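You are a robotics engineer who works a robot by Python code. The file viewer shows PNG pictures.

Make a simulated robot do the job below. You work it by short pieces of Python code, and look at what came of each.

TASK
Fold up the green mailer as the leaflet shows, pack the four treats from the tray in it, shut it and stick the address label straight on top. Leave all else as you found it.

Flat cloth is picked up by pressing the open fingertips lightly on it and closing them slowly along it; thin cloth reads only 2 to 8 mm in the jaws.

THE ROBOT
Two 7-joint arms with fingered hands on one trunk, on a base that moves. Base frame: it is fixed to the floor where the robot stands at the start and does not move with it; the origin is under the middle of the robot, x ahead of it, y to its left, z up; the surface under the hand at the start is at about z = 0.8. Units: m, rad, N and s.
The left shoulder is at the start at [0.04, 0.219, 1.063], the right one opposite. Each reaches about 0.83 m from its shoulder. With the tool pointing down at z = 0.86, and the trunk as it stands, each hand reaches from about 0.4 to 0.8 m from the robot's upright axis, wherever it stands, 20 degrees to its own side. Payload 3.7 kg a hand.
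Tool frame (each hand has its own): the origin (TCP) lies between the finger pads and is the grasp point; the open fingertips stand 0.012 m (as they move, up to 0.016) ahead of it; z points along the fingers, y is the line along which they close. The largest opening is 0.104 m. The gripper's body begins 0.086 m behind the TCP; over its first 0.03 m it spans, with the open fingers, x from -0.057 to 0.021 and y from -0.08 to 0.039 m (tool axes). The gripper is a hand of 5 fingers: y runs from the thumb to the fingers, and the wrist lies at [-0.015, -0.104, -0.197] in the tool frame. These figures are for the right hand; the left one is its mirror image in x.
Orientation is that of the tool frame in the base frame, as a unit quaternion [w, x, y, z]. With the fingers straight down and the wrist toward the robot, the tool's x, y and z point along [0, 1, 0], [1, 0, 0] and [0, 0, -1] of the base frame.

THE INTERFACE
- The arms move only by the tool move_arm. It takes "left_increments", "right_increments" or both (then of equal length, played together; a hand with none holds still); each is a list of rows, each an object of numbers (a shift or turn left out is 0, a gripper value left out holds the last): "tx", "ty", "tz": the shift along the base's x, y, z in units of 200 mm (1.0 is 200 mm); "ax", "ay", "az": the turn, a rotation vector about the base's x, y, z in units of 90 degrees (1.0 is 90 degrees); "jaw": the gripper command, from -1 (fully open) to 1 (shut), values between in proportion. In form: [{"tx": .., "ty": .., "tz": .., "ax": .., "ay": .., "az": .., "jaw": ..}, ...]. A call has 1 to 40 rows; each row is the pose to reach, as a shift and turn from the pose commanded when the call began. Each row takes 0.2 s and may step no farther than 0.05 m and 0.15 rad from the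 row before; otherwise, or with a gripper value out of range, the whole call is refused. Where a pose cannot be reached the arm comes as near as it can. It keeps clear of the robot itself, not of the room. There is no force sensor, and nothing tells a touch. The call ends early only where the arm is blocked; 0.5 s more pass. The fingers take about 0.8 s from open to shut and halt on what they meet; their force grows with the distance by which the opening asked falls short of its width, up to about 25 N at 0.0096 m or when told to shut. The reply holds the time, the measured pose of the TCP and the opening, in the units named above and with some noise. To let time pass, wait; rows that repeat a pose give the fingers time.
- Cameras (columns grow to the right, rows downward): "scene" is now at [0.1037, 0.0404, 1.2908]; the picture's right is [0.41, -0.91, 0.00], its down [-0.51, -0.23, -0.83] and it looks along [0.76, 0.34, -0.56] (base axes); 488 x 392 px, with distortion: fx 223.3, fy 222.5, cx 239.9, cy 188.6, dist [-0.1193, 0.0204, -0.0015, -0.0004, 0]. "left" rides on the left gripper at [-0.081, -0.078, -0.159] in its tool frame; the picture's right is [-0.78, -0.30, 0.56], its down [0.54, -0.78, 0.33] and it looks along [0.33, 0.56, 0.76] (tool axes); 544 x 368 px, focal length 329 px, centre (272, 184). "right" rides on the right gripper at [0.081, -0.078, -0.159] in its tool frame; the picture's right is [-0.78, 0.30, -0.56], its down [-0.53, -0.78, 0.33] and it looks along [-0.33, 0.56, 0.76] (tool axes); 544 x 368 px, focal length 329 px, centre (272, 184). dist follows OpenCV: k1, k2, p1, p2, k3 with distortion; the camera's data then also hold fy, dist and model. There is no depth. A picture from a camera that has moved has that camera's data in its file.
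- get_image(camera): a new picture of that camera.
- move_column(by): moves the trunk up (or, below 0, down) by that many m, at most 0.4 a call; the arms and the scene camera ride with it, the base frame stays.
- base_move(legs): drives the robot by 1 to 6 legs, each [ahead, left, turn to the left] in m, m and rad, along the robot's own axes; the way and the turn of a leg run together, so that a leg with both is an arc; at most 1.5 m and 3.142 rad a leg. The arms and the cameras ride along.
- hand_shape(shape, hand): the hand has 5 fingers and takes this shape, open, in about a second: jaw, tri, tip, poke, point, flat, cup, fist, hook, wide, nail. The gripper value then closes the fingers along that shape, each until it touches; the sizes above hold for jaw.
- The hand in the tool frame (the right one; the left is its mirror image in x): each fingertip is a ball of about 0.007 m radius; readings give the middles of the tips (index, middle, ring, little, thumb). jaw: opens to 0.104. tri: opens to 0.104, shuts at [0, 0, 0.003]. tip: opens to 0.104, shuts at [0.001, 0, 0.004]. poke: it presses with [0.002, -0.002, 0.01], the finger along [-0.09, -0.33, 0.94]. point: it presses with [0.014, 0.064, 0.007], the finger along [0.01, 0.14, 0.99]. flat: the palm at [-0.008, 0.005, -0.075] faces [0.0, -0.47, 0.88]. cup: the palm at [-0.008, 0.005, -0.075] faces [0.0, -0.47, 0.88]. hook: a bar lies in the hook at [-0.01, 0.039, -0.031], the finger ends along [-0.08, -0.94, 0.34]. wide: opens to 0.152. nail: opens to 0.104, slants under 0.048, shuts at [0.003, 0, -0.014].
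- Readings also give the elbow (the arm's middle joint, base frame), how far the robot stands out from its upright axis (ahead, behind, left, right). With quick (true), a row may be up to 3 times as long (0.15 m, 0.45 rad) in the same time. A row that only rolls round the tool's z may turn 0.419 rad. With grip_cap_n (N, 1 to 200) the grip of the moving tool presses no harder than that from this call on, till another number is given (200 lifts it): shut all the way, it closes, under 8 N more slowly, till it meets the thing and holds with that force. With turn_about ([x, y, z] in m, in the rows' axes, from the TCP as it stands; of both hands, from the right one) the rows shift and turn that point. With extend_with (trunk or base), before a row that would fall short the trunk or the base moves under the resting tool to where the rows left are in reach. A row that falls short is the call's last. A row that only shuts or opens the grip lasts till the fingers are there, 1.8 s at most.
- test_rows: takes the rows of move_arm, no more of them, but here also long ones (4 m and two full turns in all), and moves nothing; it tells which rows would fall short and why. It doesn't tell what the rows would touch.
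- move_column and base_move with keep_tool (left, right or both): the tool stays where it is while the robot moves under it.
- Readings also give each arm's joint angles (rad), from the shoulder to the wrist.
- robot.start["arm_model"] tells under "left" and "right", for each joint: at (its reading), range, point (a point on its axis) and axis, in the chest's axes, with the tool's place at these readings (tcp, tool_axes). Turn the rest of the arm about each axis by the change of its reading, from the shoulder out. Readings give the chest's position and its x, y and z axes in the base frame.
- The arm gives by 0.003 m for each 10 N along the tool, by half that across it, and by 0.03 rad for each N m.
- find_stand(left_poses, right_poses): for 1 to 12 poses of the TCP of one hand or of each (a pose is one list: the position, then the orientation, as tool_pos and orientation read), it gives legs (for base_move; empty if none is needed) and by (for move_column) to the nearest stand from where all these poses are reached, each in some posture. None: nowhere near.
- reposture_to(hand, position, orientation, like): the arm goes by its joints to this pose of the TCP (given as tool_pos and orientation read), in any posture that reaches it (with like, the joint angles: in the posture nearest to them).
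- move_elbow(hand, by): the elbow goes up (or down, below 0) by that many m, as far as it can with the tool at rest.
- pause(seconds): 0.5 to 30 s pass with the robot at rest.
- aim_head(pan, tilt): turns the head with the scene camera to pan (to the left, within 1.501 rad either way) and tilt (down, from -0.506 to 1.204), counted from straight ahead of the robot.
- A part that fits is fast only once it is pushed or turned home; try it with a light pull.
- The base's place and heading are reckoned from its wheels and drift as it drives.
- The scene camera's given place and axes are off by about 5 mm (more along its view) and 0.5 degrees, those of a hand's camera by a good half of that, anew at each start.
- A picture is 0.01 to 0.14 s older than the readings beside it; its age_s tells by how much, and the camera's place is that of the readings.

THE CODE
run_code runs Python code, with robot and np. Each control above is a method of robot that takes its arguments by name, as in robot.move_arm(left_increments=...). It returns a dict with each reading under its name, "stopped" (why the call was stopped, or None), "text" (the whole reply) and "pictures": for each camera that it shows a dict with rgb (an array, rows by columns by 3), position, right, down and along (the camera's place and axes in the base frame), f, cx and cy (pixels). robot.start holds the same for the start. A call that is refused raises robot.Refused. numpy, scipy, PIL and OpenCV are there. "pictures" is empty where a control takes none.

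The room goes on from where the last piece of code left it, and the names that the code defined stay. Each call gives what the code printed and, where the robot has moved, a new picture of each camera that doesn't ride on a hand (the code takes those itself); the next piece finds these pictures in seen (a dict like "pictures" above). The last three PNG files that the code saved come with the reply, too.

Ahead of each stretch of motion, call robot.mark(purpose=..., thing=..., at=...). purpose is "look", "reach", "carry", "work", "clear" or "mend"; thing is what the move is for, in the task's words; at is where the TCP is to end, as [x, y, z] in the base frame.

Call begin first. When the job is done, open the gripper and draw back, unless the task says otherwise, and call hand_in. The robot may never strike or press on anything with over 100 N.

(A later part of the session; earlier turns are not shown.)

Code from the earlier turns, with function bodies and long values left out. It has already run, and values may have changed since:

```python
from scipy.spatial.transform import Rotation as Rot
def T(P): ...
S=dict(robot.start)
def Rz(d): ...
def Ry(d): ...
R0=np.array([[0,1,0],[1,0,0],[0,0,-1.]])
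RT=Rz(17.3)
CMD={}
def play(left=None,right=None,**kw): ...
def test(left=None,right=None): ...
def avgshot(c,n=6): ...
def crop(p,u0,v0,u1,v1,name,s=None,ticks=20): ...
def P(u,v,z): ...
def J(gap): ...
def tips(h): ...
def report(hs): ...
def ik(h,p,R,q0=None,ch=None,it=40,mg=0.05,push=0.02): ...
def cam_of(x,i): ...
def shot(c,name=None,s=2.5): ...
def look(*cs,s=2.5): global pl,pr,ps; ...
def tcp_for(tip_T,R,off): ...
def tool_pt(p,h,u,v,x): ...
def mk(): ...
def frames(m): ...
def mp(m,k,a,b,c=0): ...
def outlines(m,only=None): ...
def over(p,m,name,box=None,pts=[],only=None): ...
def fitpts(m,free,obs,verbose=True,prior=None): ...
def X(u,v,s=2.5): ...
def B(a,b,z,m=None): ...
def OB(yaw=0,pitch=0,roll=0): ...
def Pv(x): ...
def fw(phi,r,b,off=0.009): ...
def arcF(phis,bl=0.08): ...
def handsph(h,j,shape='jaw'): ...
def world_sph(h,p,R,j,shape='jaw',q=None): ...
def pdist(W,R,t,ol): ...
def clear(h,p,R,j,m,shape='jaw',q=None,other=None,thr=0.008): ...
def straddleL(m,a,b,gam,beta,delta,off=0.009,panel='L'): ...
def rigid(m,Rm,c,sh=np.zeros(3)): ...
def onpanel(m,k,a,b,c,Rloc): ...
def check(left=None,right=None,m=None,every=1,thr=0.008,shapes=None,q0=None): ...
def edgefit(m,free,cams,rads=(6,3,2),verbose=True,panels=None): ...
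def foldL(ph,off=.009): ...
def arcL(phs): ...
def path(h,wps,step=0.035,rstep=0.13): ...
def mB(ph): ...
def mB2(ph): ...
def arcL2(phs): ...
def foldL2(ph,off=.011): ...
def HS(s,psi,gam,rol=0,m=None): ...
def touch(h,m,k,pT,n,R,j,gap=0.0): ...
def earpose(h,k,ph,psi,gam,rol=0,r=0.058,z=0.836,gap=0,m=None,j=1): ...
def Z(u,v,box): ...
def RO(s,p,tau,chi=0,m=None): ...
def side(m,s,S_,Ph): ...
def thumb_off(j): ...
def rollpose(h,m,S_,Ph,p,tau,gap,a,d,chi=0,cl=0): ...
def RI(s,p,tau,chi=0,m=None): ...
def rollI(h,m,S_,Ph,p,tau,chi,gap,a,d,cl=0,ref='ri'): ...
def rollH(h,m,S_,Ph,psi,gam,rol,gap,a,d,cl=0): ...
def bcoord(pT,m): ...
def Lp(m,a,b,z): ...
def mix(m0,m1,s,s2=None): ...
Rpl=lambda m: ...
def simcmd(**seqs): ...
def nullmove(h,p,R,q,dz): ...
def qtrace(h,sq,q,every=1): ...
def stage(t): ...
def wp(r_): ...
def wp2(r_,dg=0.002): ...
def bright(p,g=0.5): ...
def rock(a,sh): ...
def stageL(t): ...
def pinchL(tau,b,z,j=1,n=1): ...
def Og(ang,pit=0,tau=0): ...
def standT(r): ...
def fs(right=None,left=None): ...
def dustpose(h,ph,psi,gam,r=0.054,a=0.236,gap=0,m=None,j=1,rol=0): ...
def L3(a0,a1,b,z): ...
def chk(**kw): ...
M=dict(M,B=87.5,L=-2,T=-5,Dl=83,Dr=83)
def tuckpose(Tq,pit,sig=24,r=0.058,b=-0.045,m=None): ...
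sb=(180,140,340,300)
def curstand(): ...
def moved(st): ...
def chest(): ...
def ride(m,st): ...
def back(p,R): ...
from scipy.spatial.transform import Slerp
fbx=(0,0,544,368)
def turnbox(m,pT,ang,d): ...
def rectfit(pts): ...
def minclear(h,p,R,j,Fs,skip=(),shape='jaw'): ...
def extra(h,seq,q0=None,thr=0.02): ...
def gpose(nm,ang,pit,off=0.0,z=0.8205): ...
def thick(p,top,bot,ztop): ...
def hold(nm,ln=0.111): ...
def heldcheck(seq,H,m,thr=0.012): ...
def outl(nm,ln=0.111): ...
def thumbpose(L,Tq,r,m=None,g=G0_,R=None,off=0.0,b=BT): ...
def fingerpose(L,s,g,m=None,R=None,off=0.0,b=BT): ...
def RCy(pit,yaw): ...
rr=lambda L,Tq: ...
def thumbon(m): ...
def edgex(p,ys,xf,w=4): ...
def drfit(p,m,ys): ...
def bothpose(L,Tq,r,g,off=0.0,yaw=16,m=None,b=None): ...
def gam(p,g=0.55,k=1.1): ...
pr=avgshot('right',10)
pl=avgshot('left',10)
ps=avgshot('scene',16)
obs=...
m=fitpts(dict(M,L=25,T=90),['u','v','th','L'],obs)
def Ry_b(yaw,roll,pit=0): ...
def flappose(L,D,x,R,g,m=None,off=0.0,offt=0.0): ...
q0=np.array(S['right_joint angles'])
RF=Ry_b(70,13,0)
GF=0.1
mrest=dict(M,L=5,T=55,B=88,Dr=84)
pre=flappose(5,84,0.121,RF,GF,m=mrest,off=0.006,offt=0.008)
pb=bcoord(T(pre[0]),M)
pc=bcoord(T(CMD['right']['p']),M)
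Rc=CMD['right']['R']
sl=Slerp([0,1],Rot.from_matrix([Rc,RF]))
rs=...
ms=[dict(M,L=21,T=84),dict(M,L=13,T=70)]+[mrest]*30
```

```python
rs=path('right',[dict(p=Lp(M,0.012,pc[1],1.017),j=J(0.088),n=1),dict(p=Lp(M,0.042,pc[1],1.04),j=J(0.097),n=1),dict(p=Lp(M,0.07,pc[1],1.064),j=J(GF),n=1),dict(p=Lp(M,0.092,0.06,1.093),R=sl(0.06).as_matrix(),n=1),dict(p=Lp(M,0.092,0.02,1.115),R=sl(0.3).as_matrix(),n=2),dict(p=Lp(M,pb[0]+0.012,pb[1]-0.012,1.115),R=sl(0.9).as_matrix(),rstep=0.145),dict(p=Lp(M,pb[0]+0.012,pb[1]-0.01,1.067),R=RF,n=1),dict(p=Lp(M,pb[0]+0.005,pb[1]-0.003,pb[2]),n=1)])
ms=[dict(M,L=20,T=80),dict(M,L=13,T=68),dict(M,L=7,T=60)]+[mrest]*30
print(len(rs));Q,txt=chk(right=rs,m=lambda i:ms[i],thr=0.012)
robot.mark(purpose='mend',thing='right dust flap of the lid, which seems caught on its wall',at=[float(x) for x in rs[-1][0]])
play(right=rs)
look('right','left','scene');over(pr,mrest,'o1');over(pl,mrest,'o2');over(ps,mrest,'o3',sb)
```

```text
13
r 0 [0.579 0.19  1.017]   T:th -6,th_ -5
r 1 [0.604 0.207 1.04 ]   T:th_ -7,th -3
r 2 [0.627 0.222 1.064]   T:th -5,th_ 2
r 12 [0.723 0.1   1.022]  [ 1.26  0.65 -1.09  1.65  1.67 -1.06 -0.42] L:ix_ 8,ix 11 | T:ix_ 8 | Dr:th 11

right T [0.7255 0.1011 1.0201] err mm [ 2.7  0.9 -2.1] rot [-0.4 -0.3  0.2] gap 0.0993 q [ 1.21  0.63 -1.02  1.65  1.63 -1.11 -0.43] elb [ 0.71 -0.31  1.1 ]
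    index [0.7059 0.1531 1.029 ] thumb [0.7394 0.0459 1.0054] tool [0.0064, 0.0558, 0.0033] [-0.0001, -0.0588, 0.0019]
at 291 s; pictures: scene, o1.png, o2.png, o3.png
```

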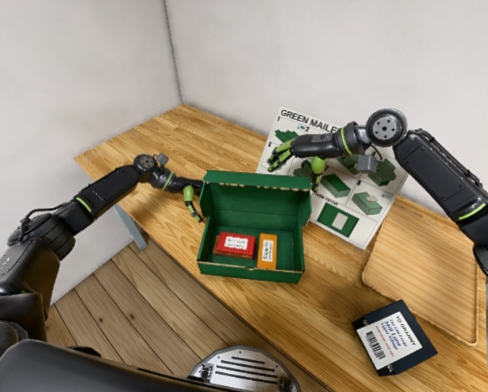

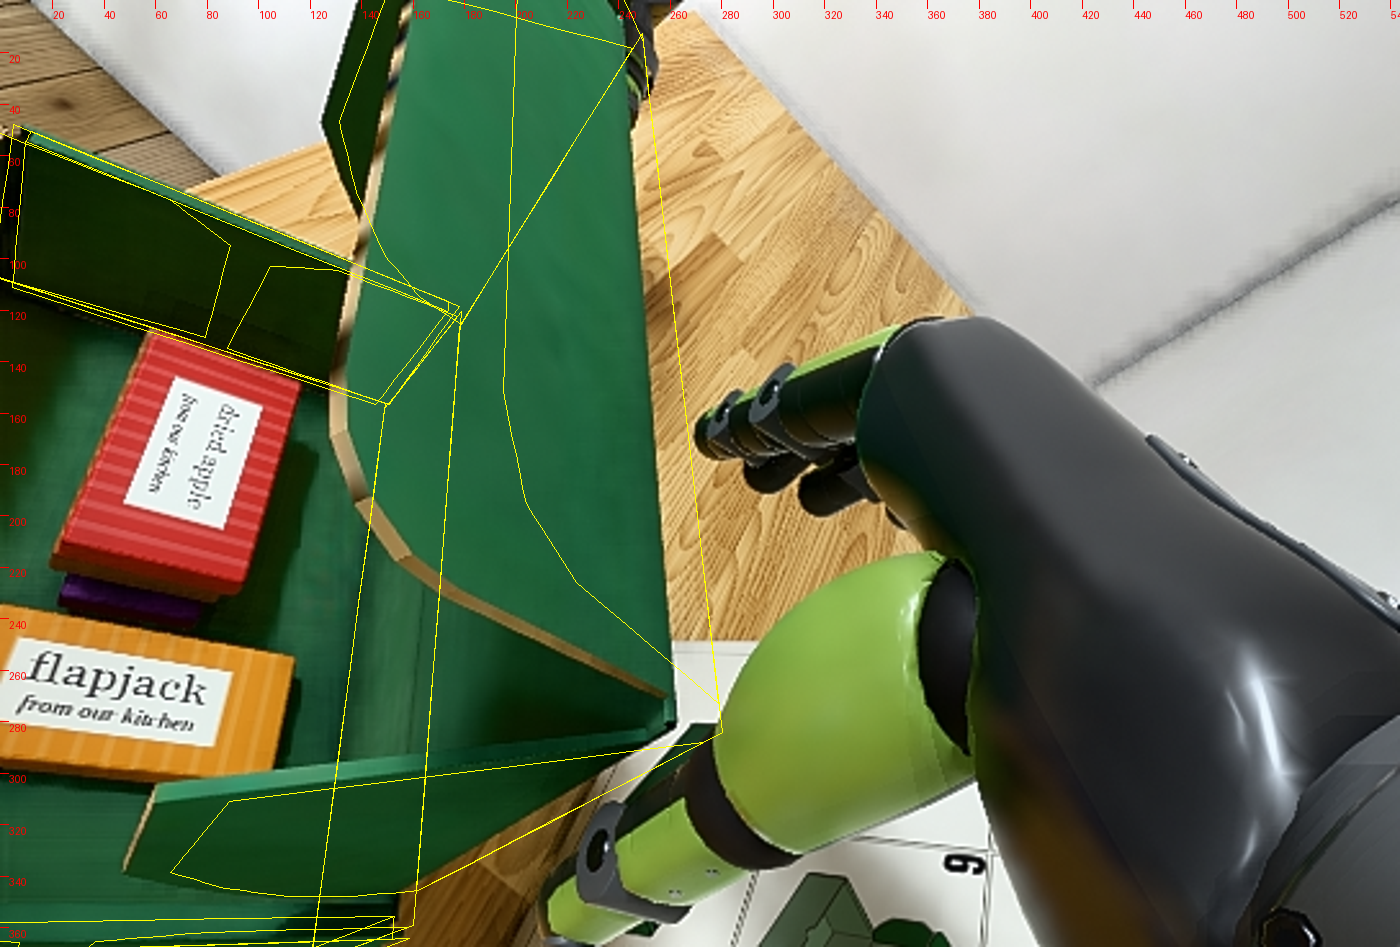

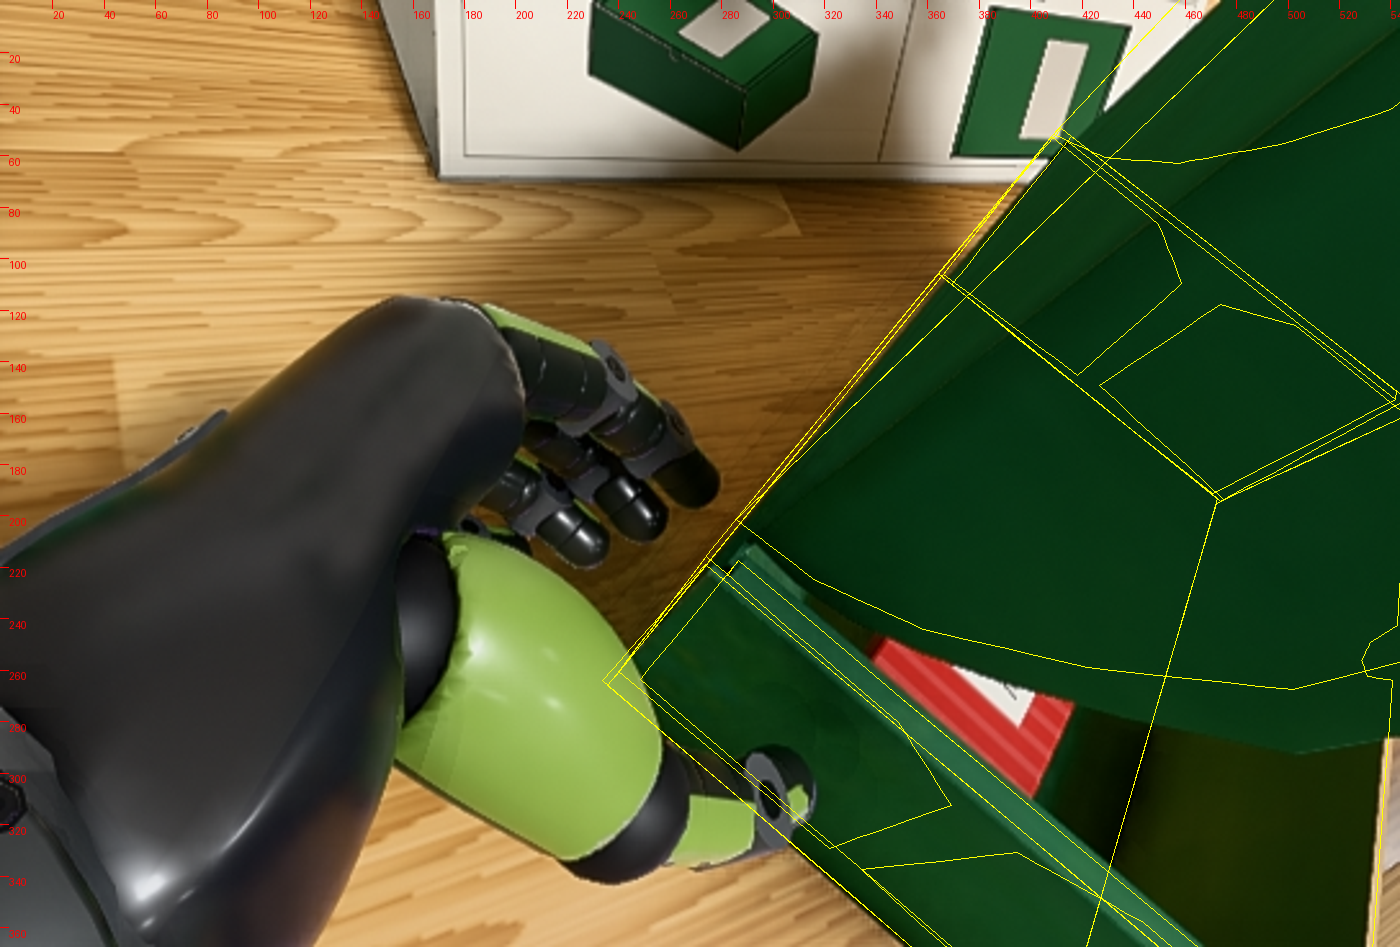

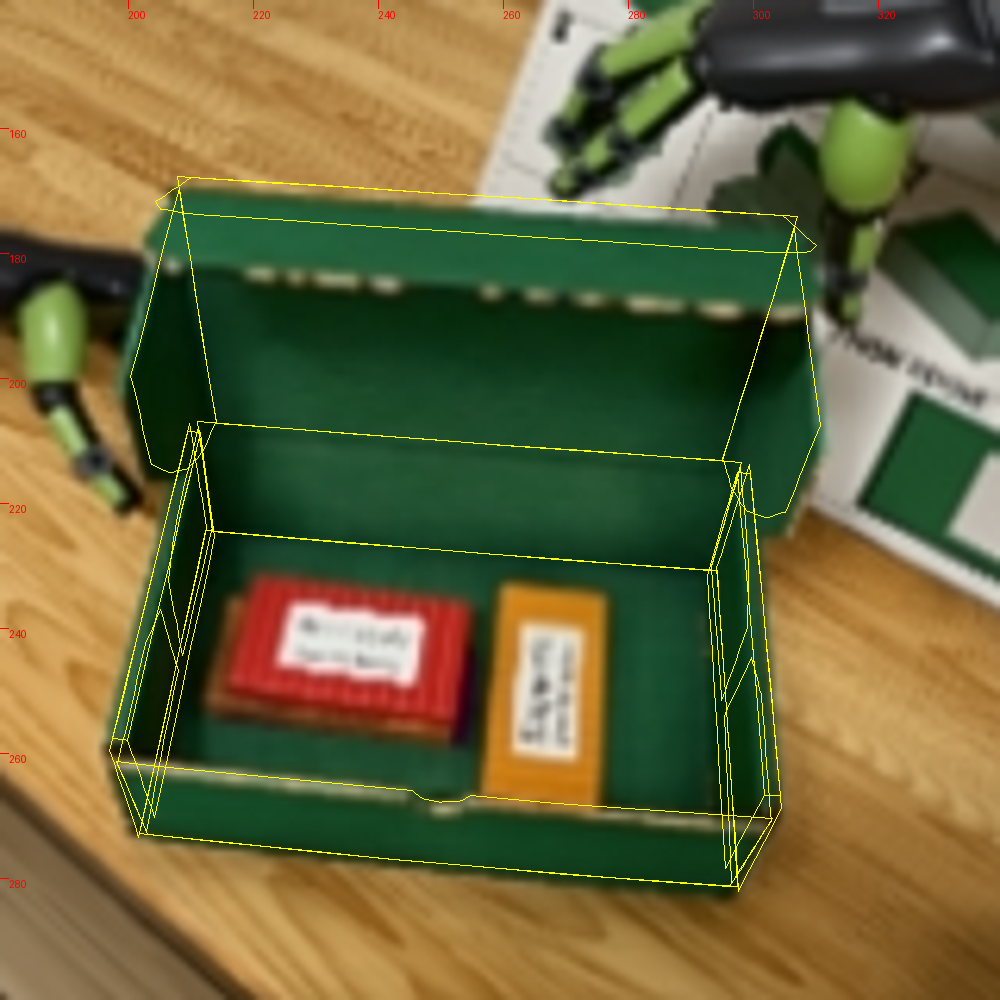

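```python
pr=avgshot('right',10);b7=(20,250,280,368);crop(gam(pr),*b7,'c1');crop(gam(pr),0,30,180,170,'c2')
obs=[(pr,'L',0.3235,-0.1165,*Z(674,727,fbx)),(pr,'L',(0.324,0.1),(0.324,0.0),*Z(634,200,fbx)),(pr,'T',(0.399,0.09),(0.399,-0.05),*Z(352,280,fbx)),(pr,'T',(0.33,-0.111),(0.38,-0.111),*Z(550,645,fbx)),(pr,'Dr',0.292,-0.19,*Z(155,793,fbx)),(pr,'Dr',0.236,-0.19,*Z(124,868,fbx)),(pr,'Dl',0.292,0.19,*Z(390,-40,fbx))][:6]
obs+=[(pr,'Sl',-0.083,0.213,*Z(22,127,fbx)),(pr,'Sl',(-0.083,0.213),(0.083,0.213),*Z(300,240,fbx)),(pl,'Sl',0.083,0.213,*Z(707,567,fbx)),(pl,'Dl',0.236,0.19,*Z(1298,753,fbx)),(pl,'L',(0.17,0.1165),(0.3,0.1165),*Z(1390,60,fbx)),(pl,'B',(0.166,0.1),(0.166,-0.1),*Z(1040,175,fbx)),(ps,'F',-0.1643,-0.1255,*Z(765,828,sb)),(ps,'F',-0.1643,0.1255,*Z(117,762,sb)),(ps,'T',(0.399,0.09),(0.399,-0.09),*Z(500,292,sb)),(ps,'base',-0.081,-0.129,*Z(735,895,sb))]
m=fitpts(dict(mrest,L=10,T=68),['u','v','th','L','T','B','Dr','Dl'],obs);over(gam(pr),m,'o1')
```

```text
{'u': 0.6073, 'v': 0.1266, 'th': 33.8977, 'L': 4.9395, 'T': 60.8274, 'B': 91.0309, 'Dr': 85.4222, 'Dl': 80.9339} [-1.7 -0.3 -2.6 -0.3 -1.3 -0.9  0.2  1.5 -0.2 -3.  -0.5 -0.5 -0.9 -1.5  1.8  0.6  3.   1.8  1.4 -1.8  0.2 -0.1 -0.8  0.6 -1.6]
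at 291 s; pictures: c1.png, c2.png, o1.png
```

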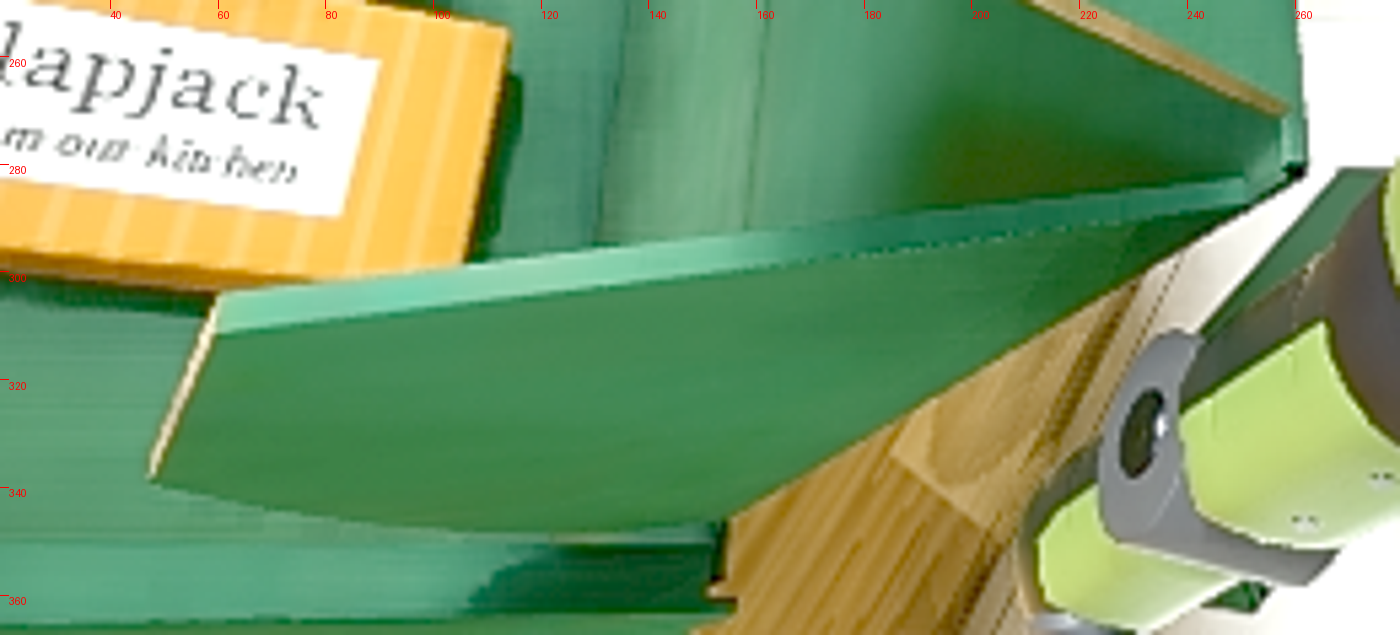

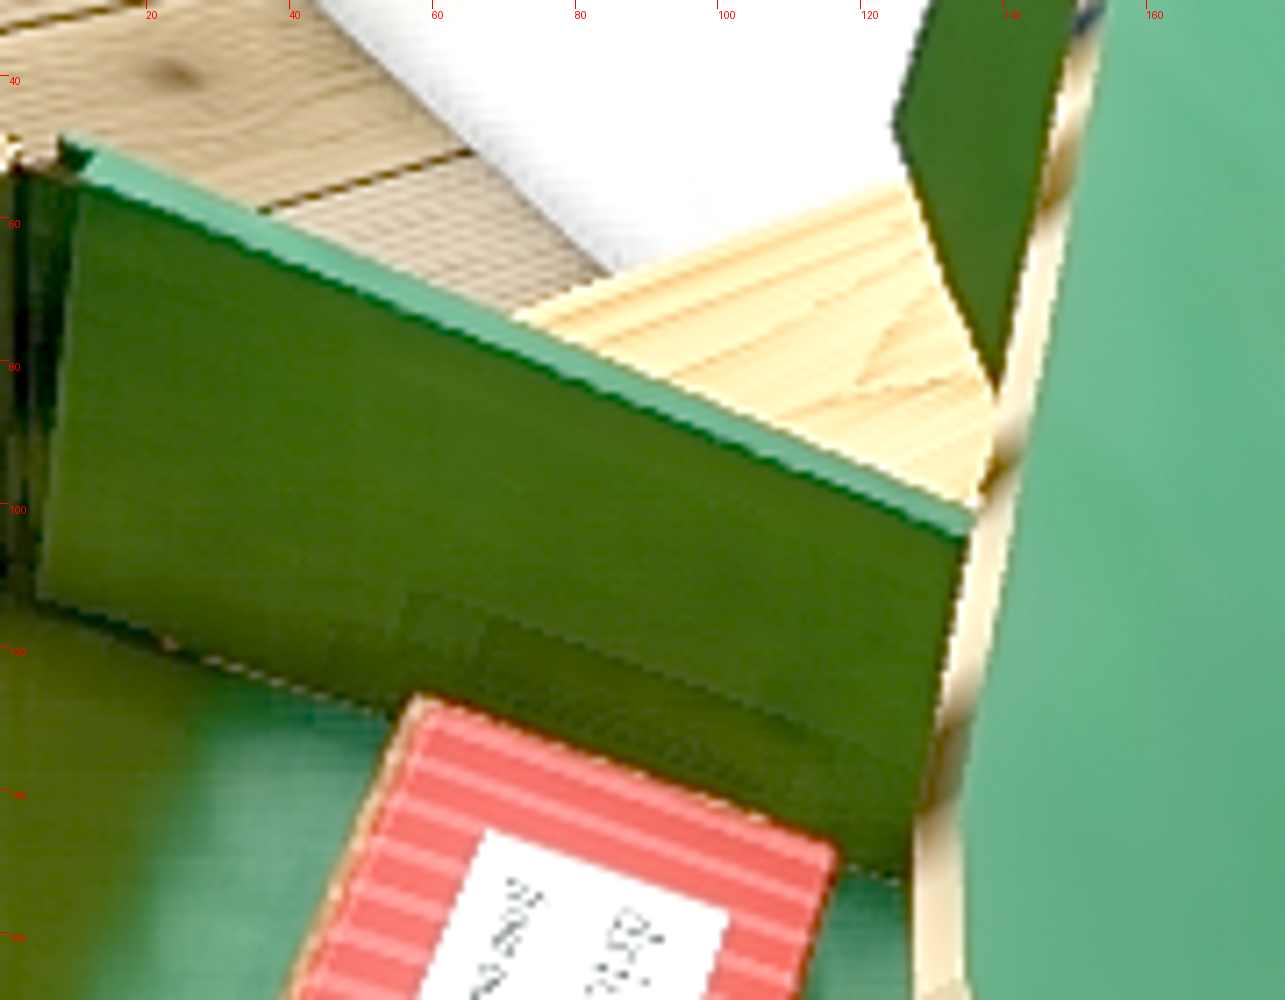

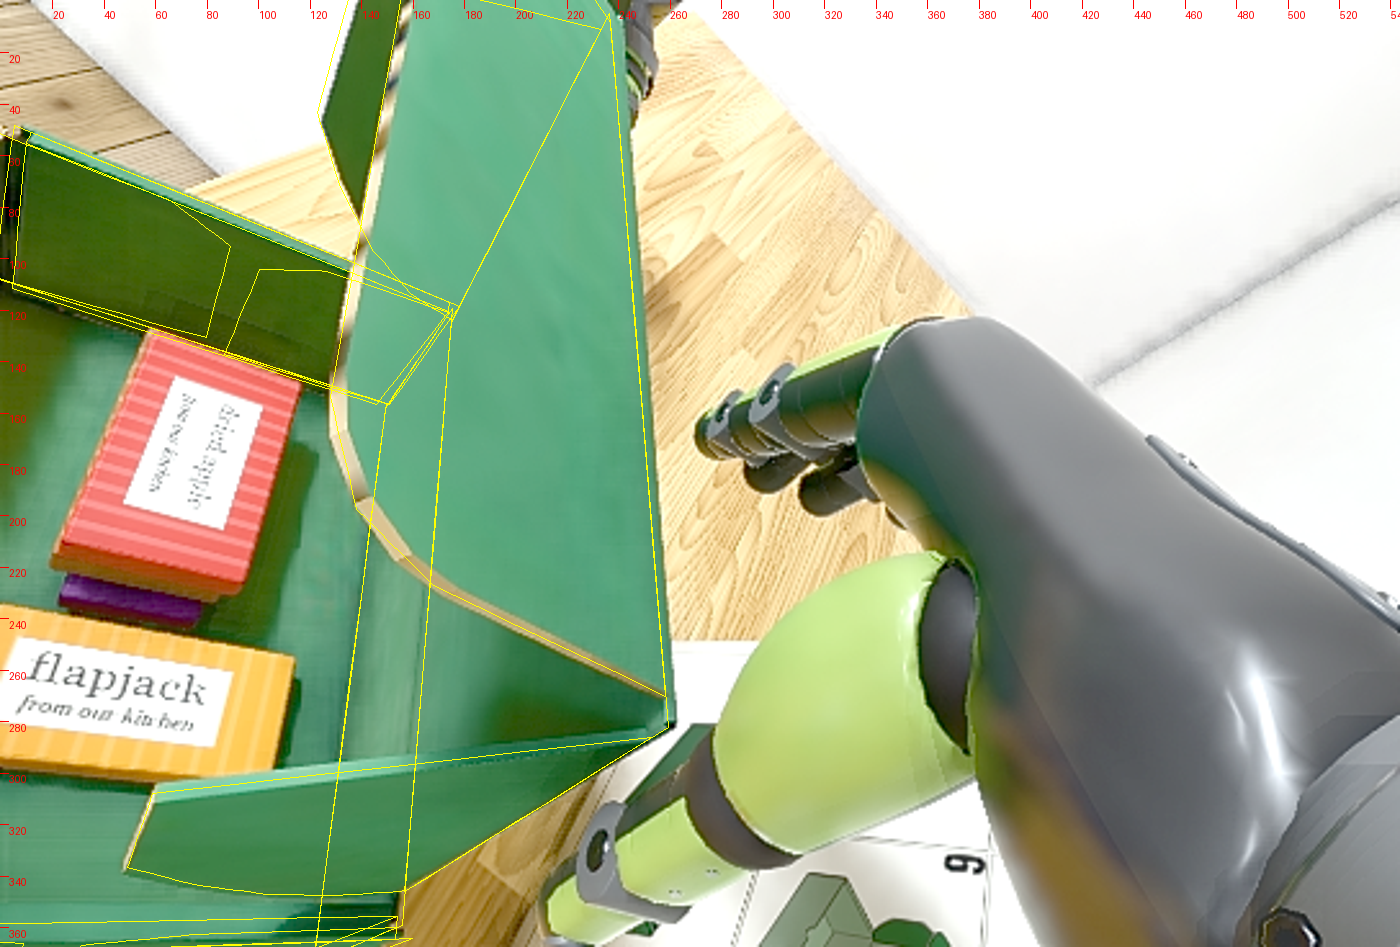

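```python
M.update(u=0.6068,v=0.1268,th=33.7,B=90.5,L=5.5,T=61,Dr=85,Dl=84)
RF=Ry_b(70,13,0)
FP=[flappose(L,D,x,RF,GF,off=o) for L,D,x,o in[(5.5,88,0.120,0.002),(10,94,0.119,0),(17,95,0.119,0),(25,95,0.12,0),(33,94,0.121,0),(42,93,0.123,0),(51,92,0.126,0),(60,92,0.128,0)]]
for x in FP:print(x[3]['L'],round(x[4],3),np.round(x[5],3),np.round(bcoord(T(x[0]),M),3),clear('right',*x[:3],x[3],'jaw',None,None,0.003))
robot.mark(purpose='mend',thing='right dust flap, guided inside its wall as the lid goes down',at=[float(x) for x in FP[4][0]])
e=P(0.002,0.0005,-0.001)
play(right=[(x[0]-e,x[1],x[2]) for x in FP[:5]]);print(S['right_fingertips'])
look('right','left','scene');m=FP[4][3];over(gam(pr),m,'o1');over(gam(pl),m,'o2');over(ps,m,'o3',sb)
```

```text
5.5 0.025 [ 0.141 -0.019 -0.01 ] [ 0.062 -0.074  1.019] L:ix_ -0,ix 2 | T:ix_ -0 | Dr:th -0,th_ 1
10 0.028 [ 0.138 -0.016 -0.008] [ 0.05  -0.071  1.014] L:ix_ -1,ix -0 | T:ix_ -1 | Dr:th -0,th_ 1
17 0.03 [ 0.133 -0.015 -0.008] [ 0.035 -0.071  1.007] L:ix -0,ix_ 0 | T:ix_ 1 | Dr:th -0,th_ 1
25 0.032 [ 0.128 -0.015 -0.008] [ 0.019 -0.07   0.997] L:ix -0,ix_ 1 | Dr:th -0,th_ 1
33 0.033 [ 0.124 -0.016 -0.008] [ 0.005 -0.071  0.985] L:ix -0,ix_ 2,th_ 2 | Dr:th -0,th_ 1
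42 0.033 [ 0.119 -0.016 -0.008] [-0.008 -0.071  0.971] L:ix -0,th_ 1,ix_ 2 | Dr:th -0,th_ 1
51 0.032 [ 0.116 -0.017 -0.008] [-0.019 -0.072  0.956] L:ix -0,th_ 1,ix_ 3 | Dr:th -0,th_ 1
60 0.03 [ 0.112 -0.017 -0.008] [-0.027 -0.072  0.94 ] L:ix -0,th_ 2 | Dr:th -0,th_ 1
right T [0.6511 0.0696 0.9862] err mm [ 2.6 -0.6 -0.1] rot [-0.1 -0.3  0.2] gap 0.0972 q [ 1.1   0.76 -1.08  1.99  1.47 -0.99 -0.2 ] elb [ 0.7  -0.35  1.08]
    index [0.6321 0.1221 0.9961] thumb [0.6623 0.0168 0.9715] tool [0.0058, 0.0563, 0.0026] [0.0018, -0.0559, 0.0024]
[[0.0058, 0.0563, 0.0026], [-0.011, 0.0567, 0.0039], [-0.0278, 0.0586, -0.0002], [-0.0433, 0.0562, -0.0194], [0.0018, -0.0559, 0.0024]]
at 293 s; pictures: scene, o1.png, o2.png, o3.png
```

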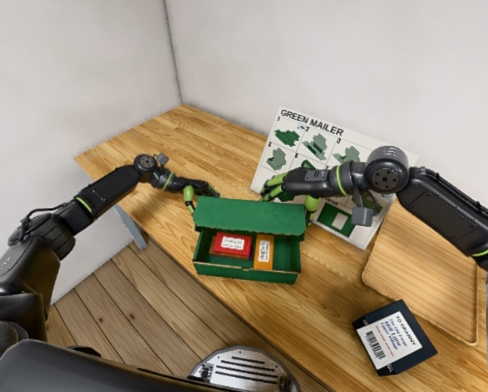

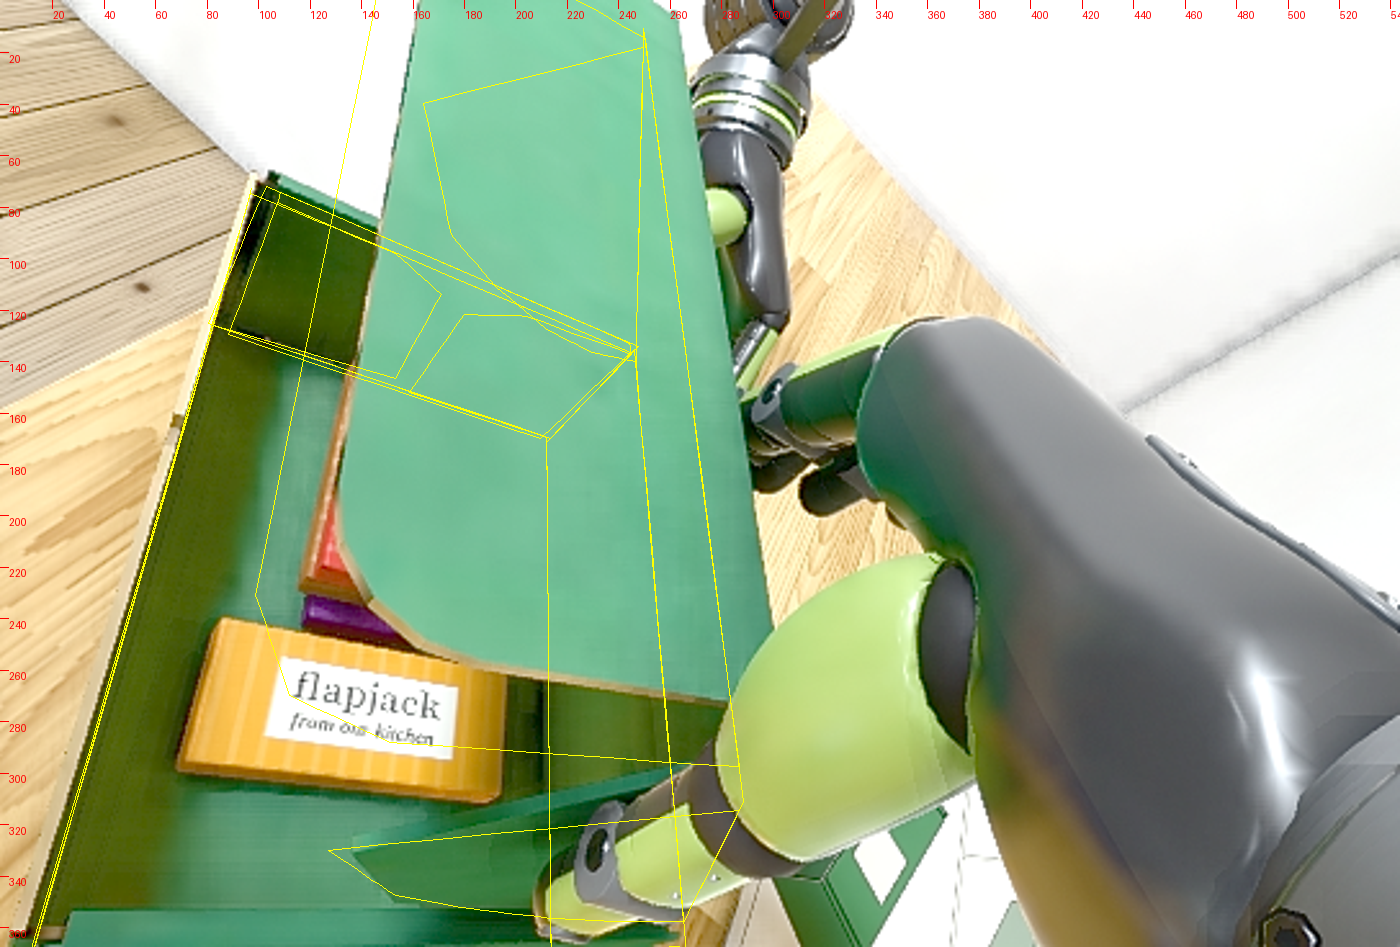

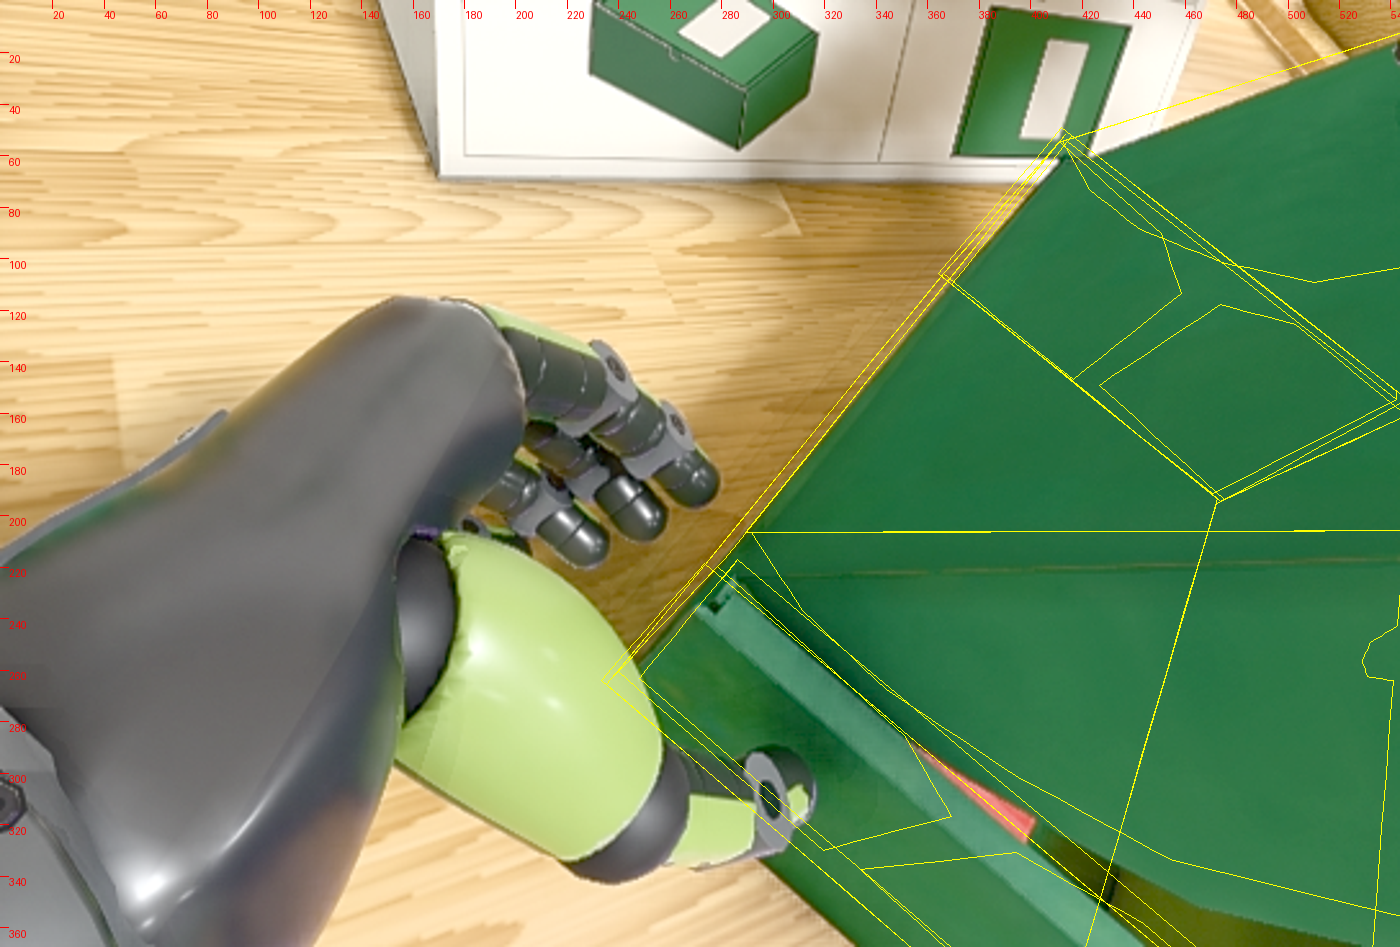

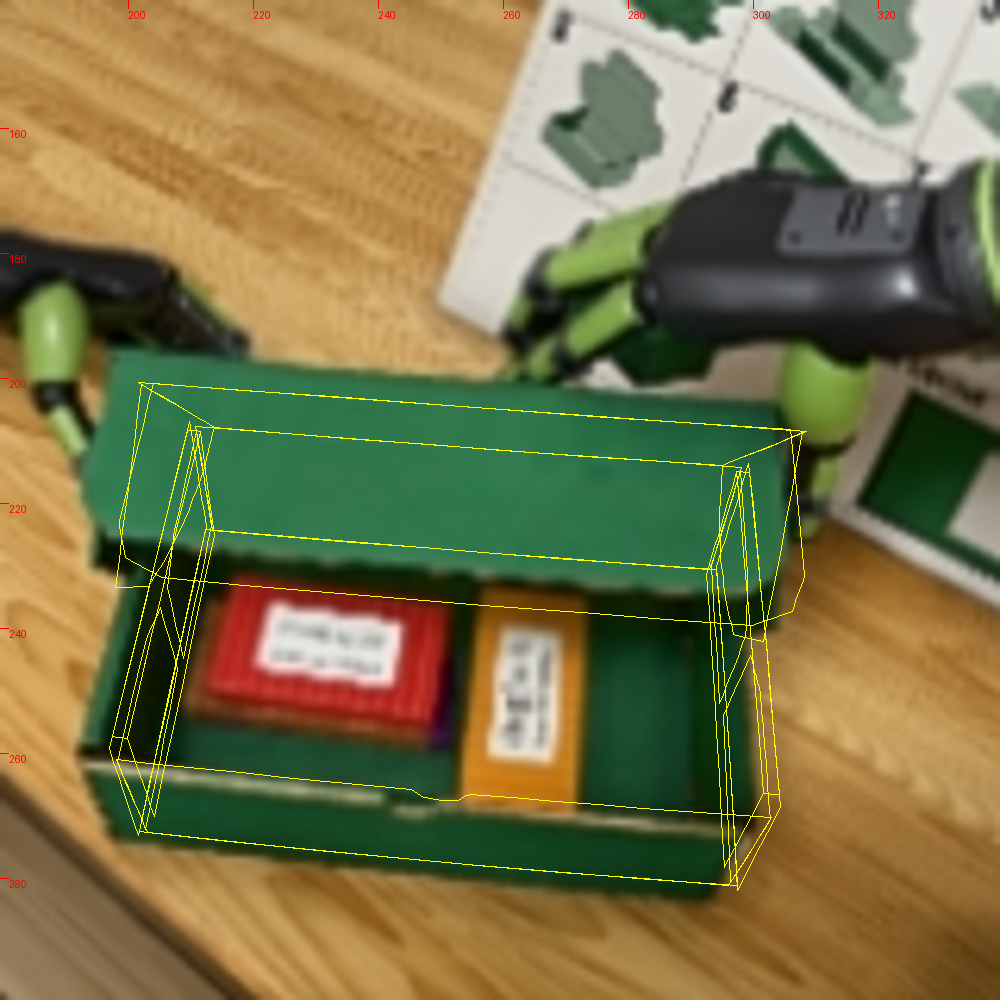

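```python
obs=[(pr,'L',(0.324,0.1),(0.324,0.0),*Z(701,160,fbx)),(pr,'L',(0.324,0.1),(0.324,0.0),*Z(770,600,fbx)),(pr,'T',(0.399,0.09),(0.399,-0.05),*Z(372,290,fbx)),(pr,'T',(0.33,-0.111),(0.38,-0.111),*Z(600,687,fbx)),(pr,'Dr',0.292,-0.19,*Z(352,838,fbx)),(pr,'Sl',-0.083,0.213,*Z(271,174,fbx)),(pr,'F',-0.1643,0.1255,*Z(255,175,fbx)),(pr,'F',-0.1643,-0.011,*Z(172,430,fbx)),(pr,'Rr',(-0.078,-0.2215),(0.078,-0.2215),*Z(300,909,fbx))]
obs+=[(pl,'Sl',0.083,0.213,*Z(699,605,fbx)),(pl,'Dl',0.236,0.19,*Z(1205,905,fbx)),(pl,'L',(0.17,0.1165),(0.3,0.1165),*Z(1390,557,fbx)),(pl,'L',0.1655,-0.1165,*Z(1063,158,fbx)),(ps,'F',-0.1643,-0.1255,*Z(742,834,sb)),(ps,'F',-0.1643,0.1255,*Z(88,765,sb)),(ps,'L',0.3235,0.1165,*Z(112,349,sb)),(ps,'base',-0.081,-0.129,*Z(710,900,sb))]
m=fitpts(dict(M,L=28,T=61,Dr=92),['u','v','th','L','T','B','Dr','Dl'],obs)
m2=fitpts(m,['u','v','th','L','T','B','Dr','Dl','z','roll','tilt'],obs)
t=tips('right');F=frames(m)
print('index',F['L'][0].T@(t[0]-F['L'][1]),'thumb',F['Dr'][0].T@(t[4]-F['Dr'][1]));print([bcoord(x,m) for x in tips('left')]);report(['left'])
over(gam(pr),m,'o1');over(gam(pl),m,'o2')
```

```text
{'u': 0.5971, 'v': 0.1351, 'th': 32.89, 'L': 27.5773, 'T': 86.0962, 'B': 91.0677, 'Dr': 83.7218, 'Dl': 86.6107} [-0.3 -0.7 -0.2  0.2 -0.6 -0.  -1.3 -5.  -0.6 -4.5 -6.1 13.1  4.3 -7.1  0.  -0.1 -0.   2.3 -0.1  2.2 -0.8 -0.9 -1.1 -0.8 -0.8 -0.2 -0.6 -0.7]
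{'u': 0.5969, 'v': 0.1312, 'th': 32.8755, 'L': 28.9487, 'T': 89.6348, 'B': 91.3451, 'Dr': 83.812, 'Dl': 86.0055, 'z': 0.805, 'roll': -0.9034, 'tilt': 1.4583} [-1.1  1.2  0.4 -0.4 -0.6 -0.  -0.8 -6.2 -0.2 -5.9 -5.3 11.4  3.1 -5.5 -1.4 -1.  -0.3  0.3  3.  -0.4  0.5 -2.1 -0.6 -1.2 -1.   0.5  1.1 -0.8]
index [ 0.2891 -0.0299 -0.0025] thumb [ 0.2827 -0.1555 -0.014 ]
[array([0.1009, 0.0874, 0.8657]), array([0.1048, 0.0975, 0.8512]), array([0.1125, 0.1075, 0.8404]), array([0.1243, 0.1207, 0.8346]), array([0.0451, 0.1385, 0.8738])]
left T [0.5976 0.274  0.8691] err mm [-0.7  2.9 -0.9] rot [0.1 0.1 0.2] gap 0.0585 q [ 0.9   0.74 -1.    1.15  2.09 -1.23 -0.18] elb [0.25 0.37 1.04]
    index [0.6343 0.2633 0.8657] thumb [0.5597 0.2759 0.8738] tool [-0.0064, 0.0377, 0.0036] [0.0002, -0.0381, 0.0029]
at 293 s; pictures: o1.png, o2.png
```

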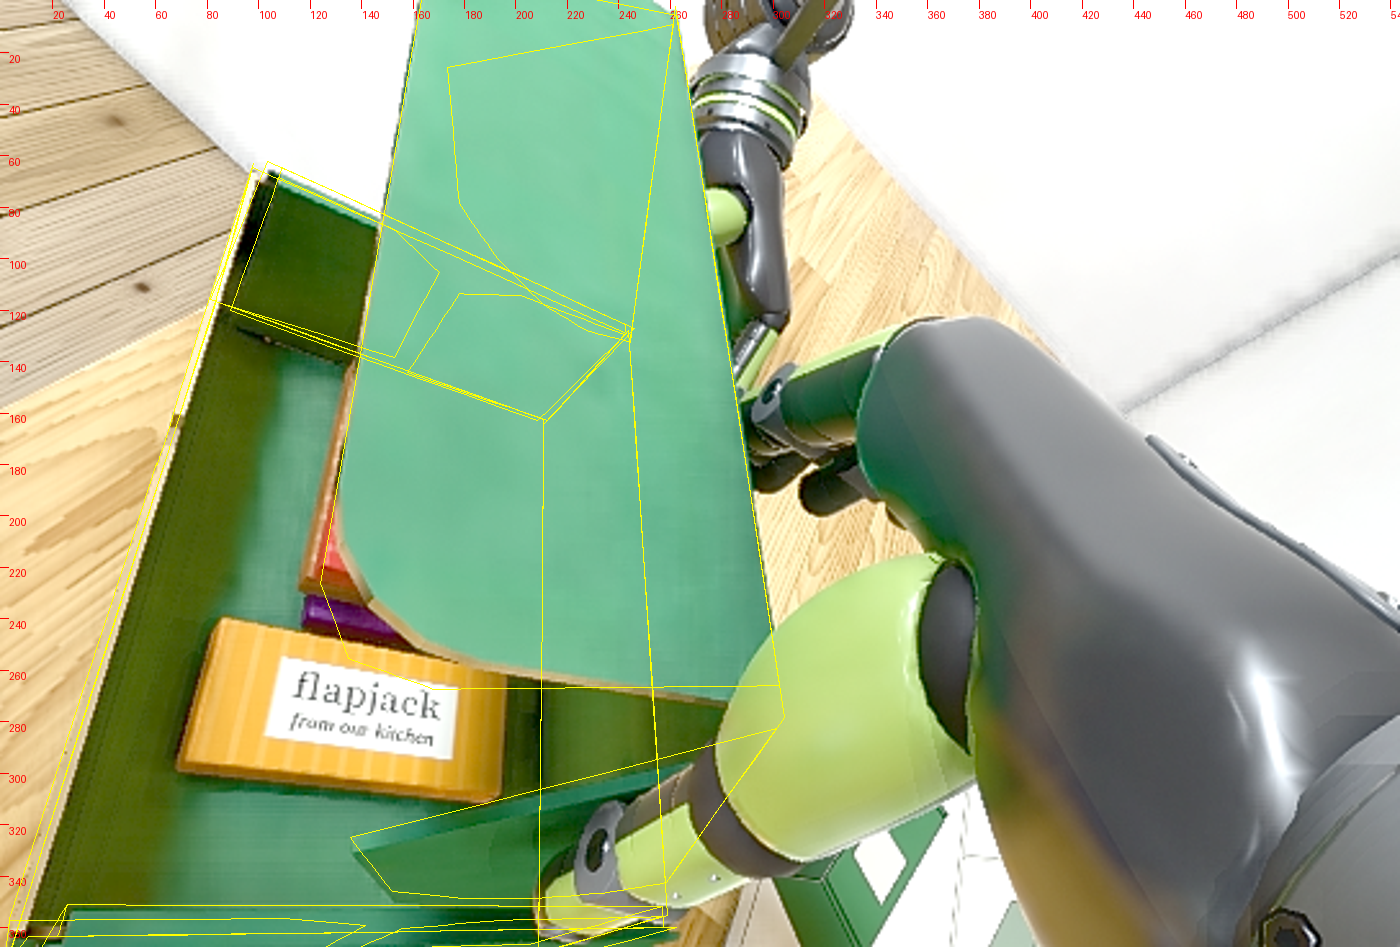

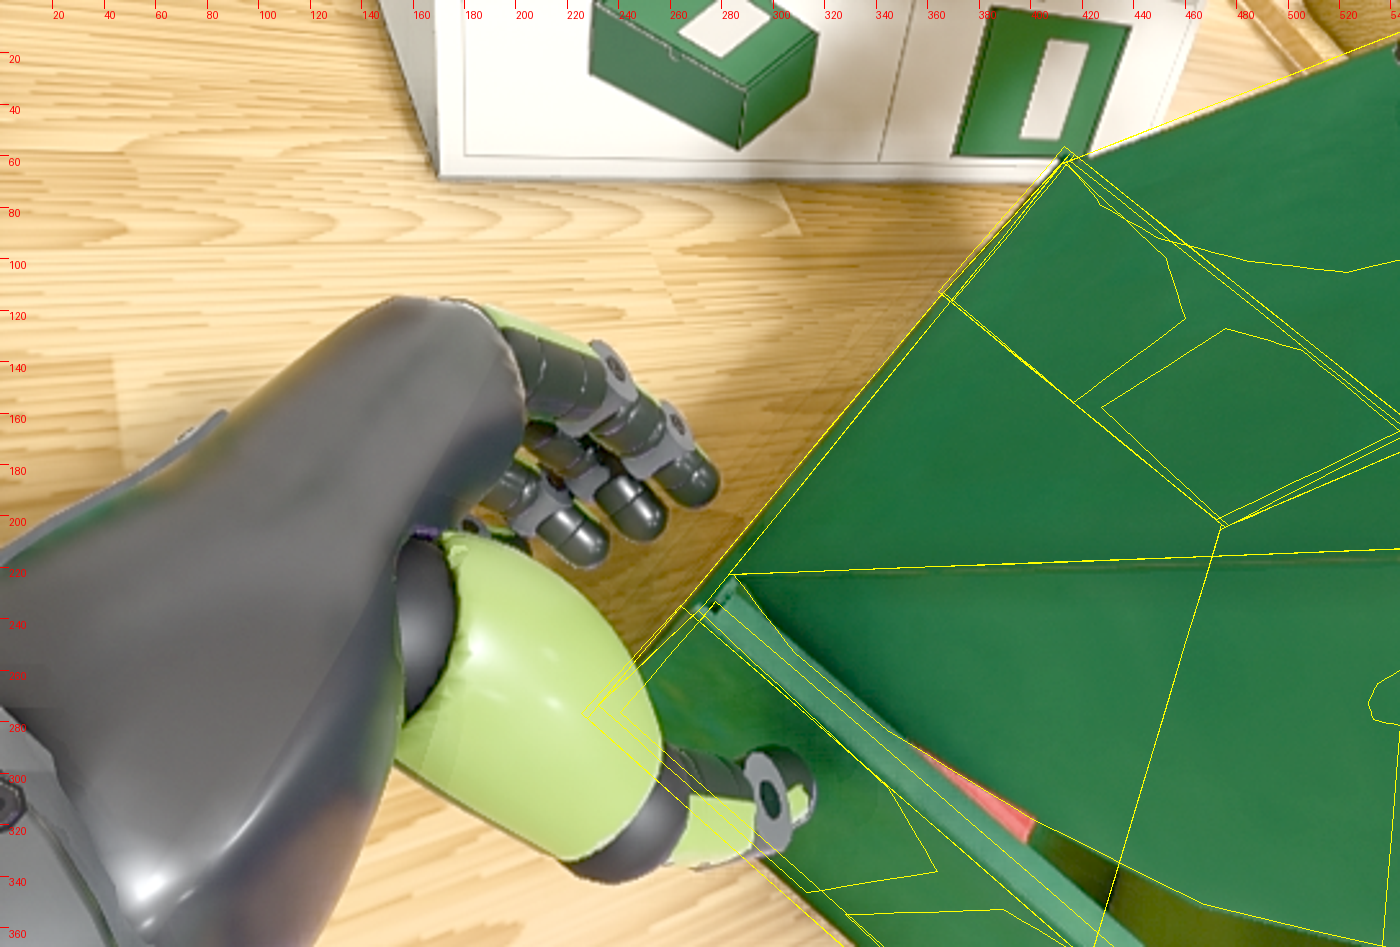

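```python
ob=[o for i,o in enumerate(obs) if i!=7]
m=fitpts(dict(M,L=29,T=61,Dr=90,Sl=92,Sr=92),['u','v','th','L','B','Dr','Dl','Sl','Sr','F'],ob)
m2=fitpts(m,['u','v','th','L','B','Dr','Dl','Sl','Sr','F','z','roll','tilt'],ob)
for m_ in(m,m2):
    F=frames(m_);print('index',F['L'][0].T@(t[0]-F['L'][1]),'thumb',F['Dr'][0].T@(t[4]-F['Dr'][1]))
over(gam(pr),m2,'o1');over(ps,m2,'o2',sb);crop(gam(avgshot('right',10),0.45),120,290,290,368,'c1')
```

```text
{'u': 0.5996, 'v': 0.1323, 'th': 33.7731, 'L': 28.2502, 'B': 91.0877, 'Dr': 87.4842, 'Dl': 84.3177, 'Sl': 90.33, 'Sr': 90.6415, 'F': 87.2238} [-2.8 -1.7  0.1 -2.2  0.7  0.  -3.9 -2.2 -0.8 -1.   0.  -1.8 -2.   1.   0.3  2.8 -1.2 -0.2  1.2 -2.6  1.  -0.8  0.6  1.2  1.2 -1.5]
{'u': 0.5997, 'v': 0.1328, 'th': 33.7216, 'L': 27.7253, 'B': 91.0866, 'Dr': 87.3623, 'Dl': 84.501, 'Sl': 90.3885, 'Sr': 90.5901, 'F': 87.3264, 'z': 0.8011, 'roll': 0.0567, 'tilt': -0.3796} [-2.8 -2.   0.5 -2.3  0.5  0.  -4.3 -1.3 -1.  -0.1  0.  -2.  -1.7  0.9  0.2  2.8 -1.4  0.4  0.9 -2.3  1.  -0.6  0.6  1.2  1.  -1.4]
index [ 0.2895 -0.0265 -0.0032] thumb [ 0.2844 -0.1552 -0.0127]
index [ 0.2898 -0.0267 -0.0032] thumb [ 0.2846 -0.155  -0.0127]
at 293 s; pictures: o1.png, o2.png, c1.png
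```

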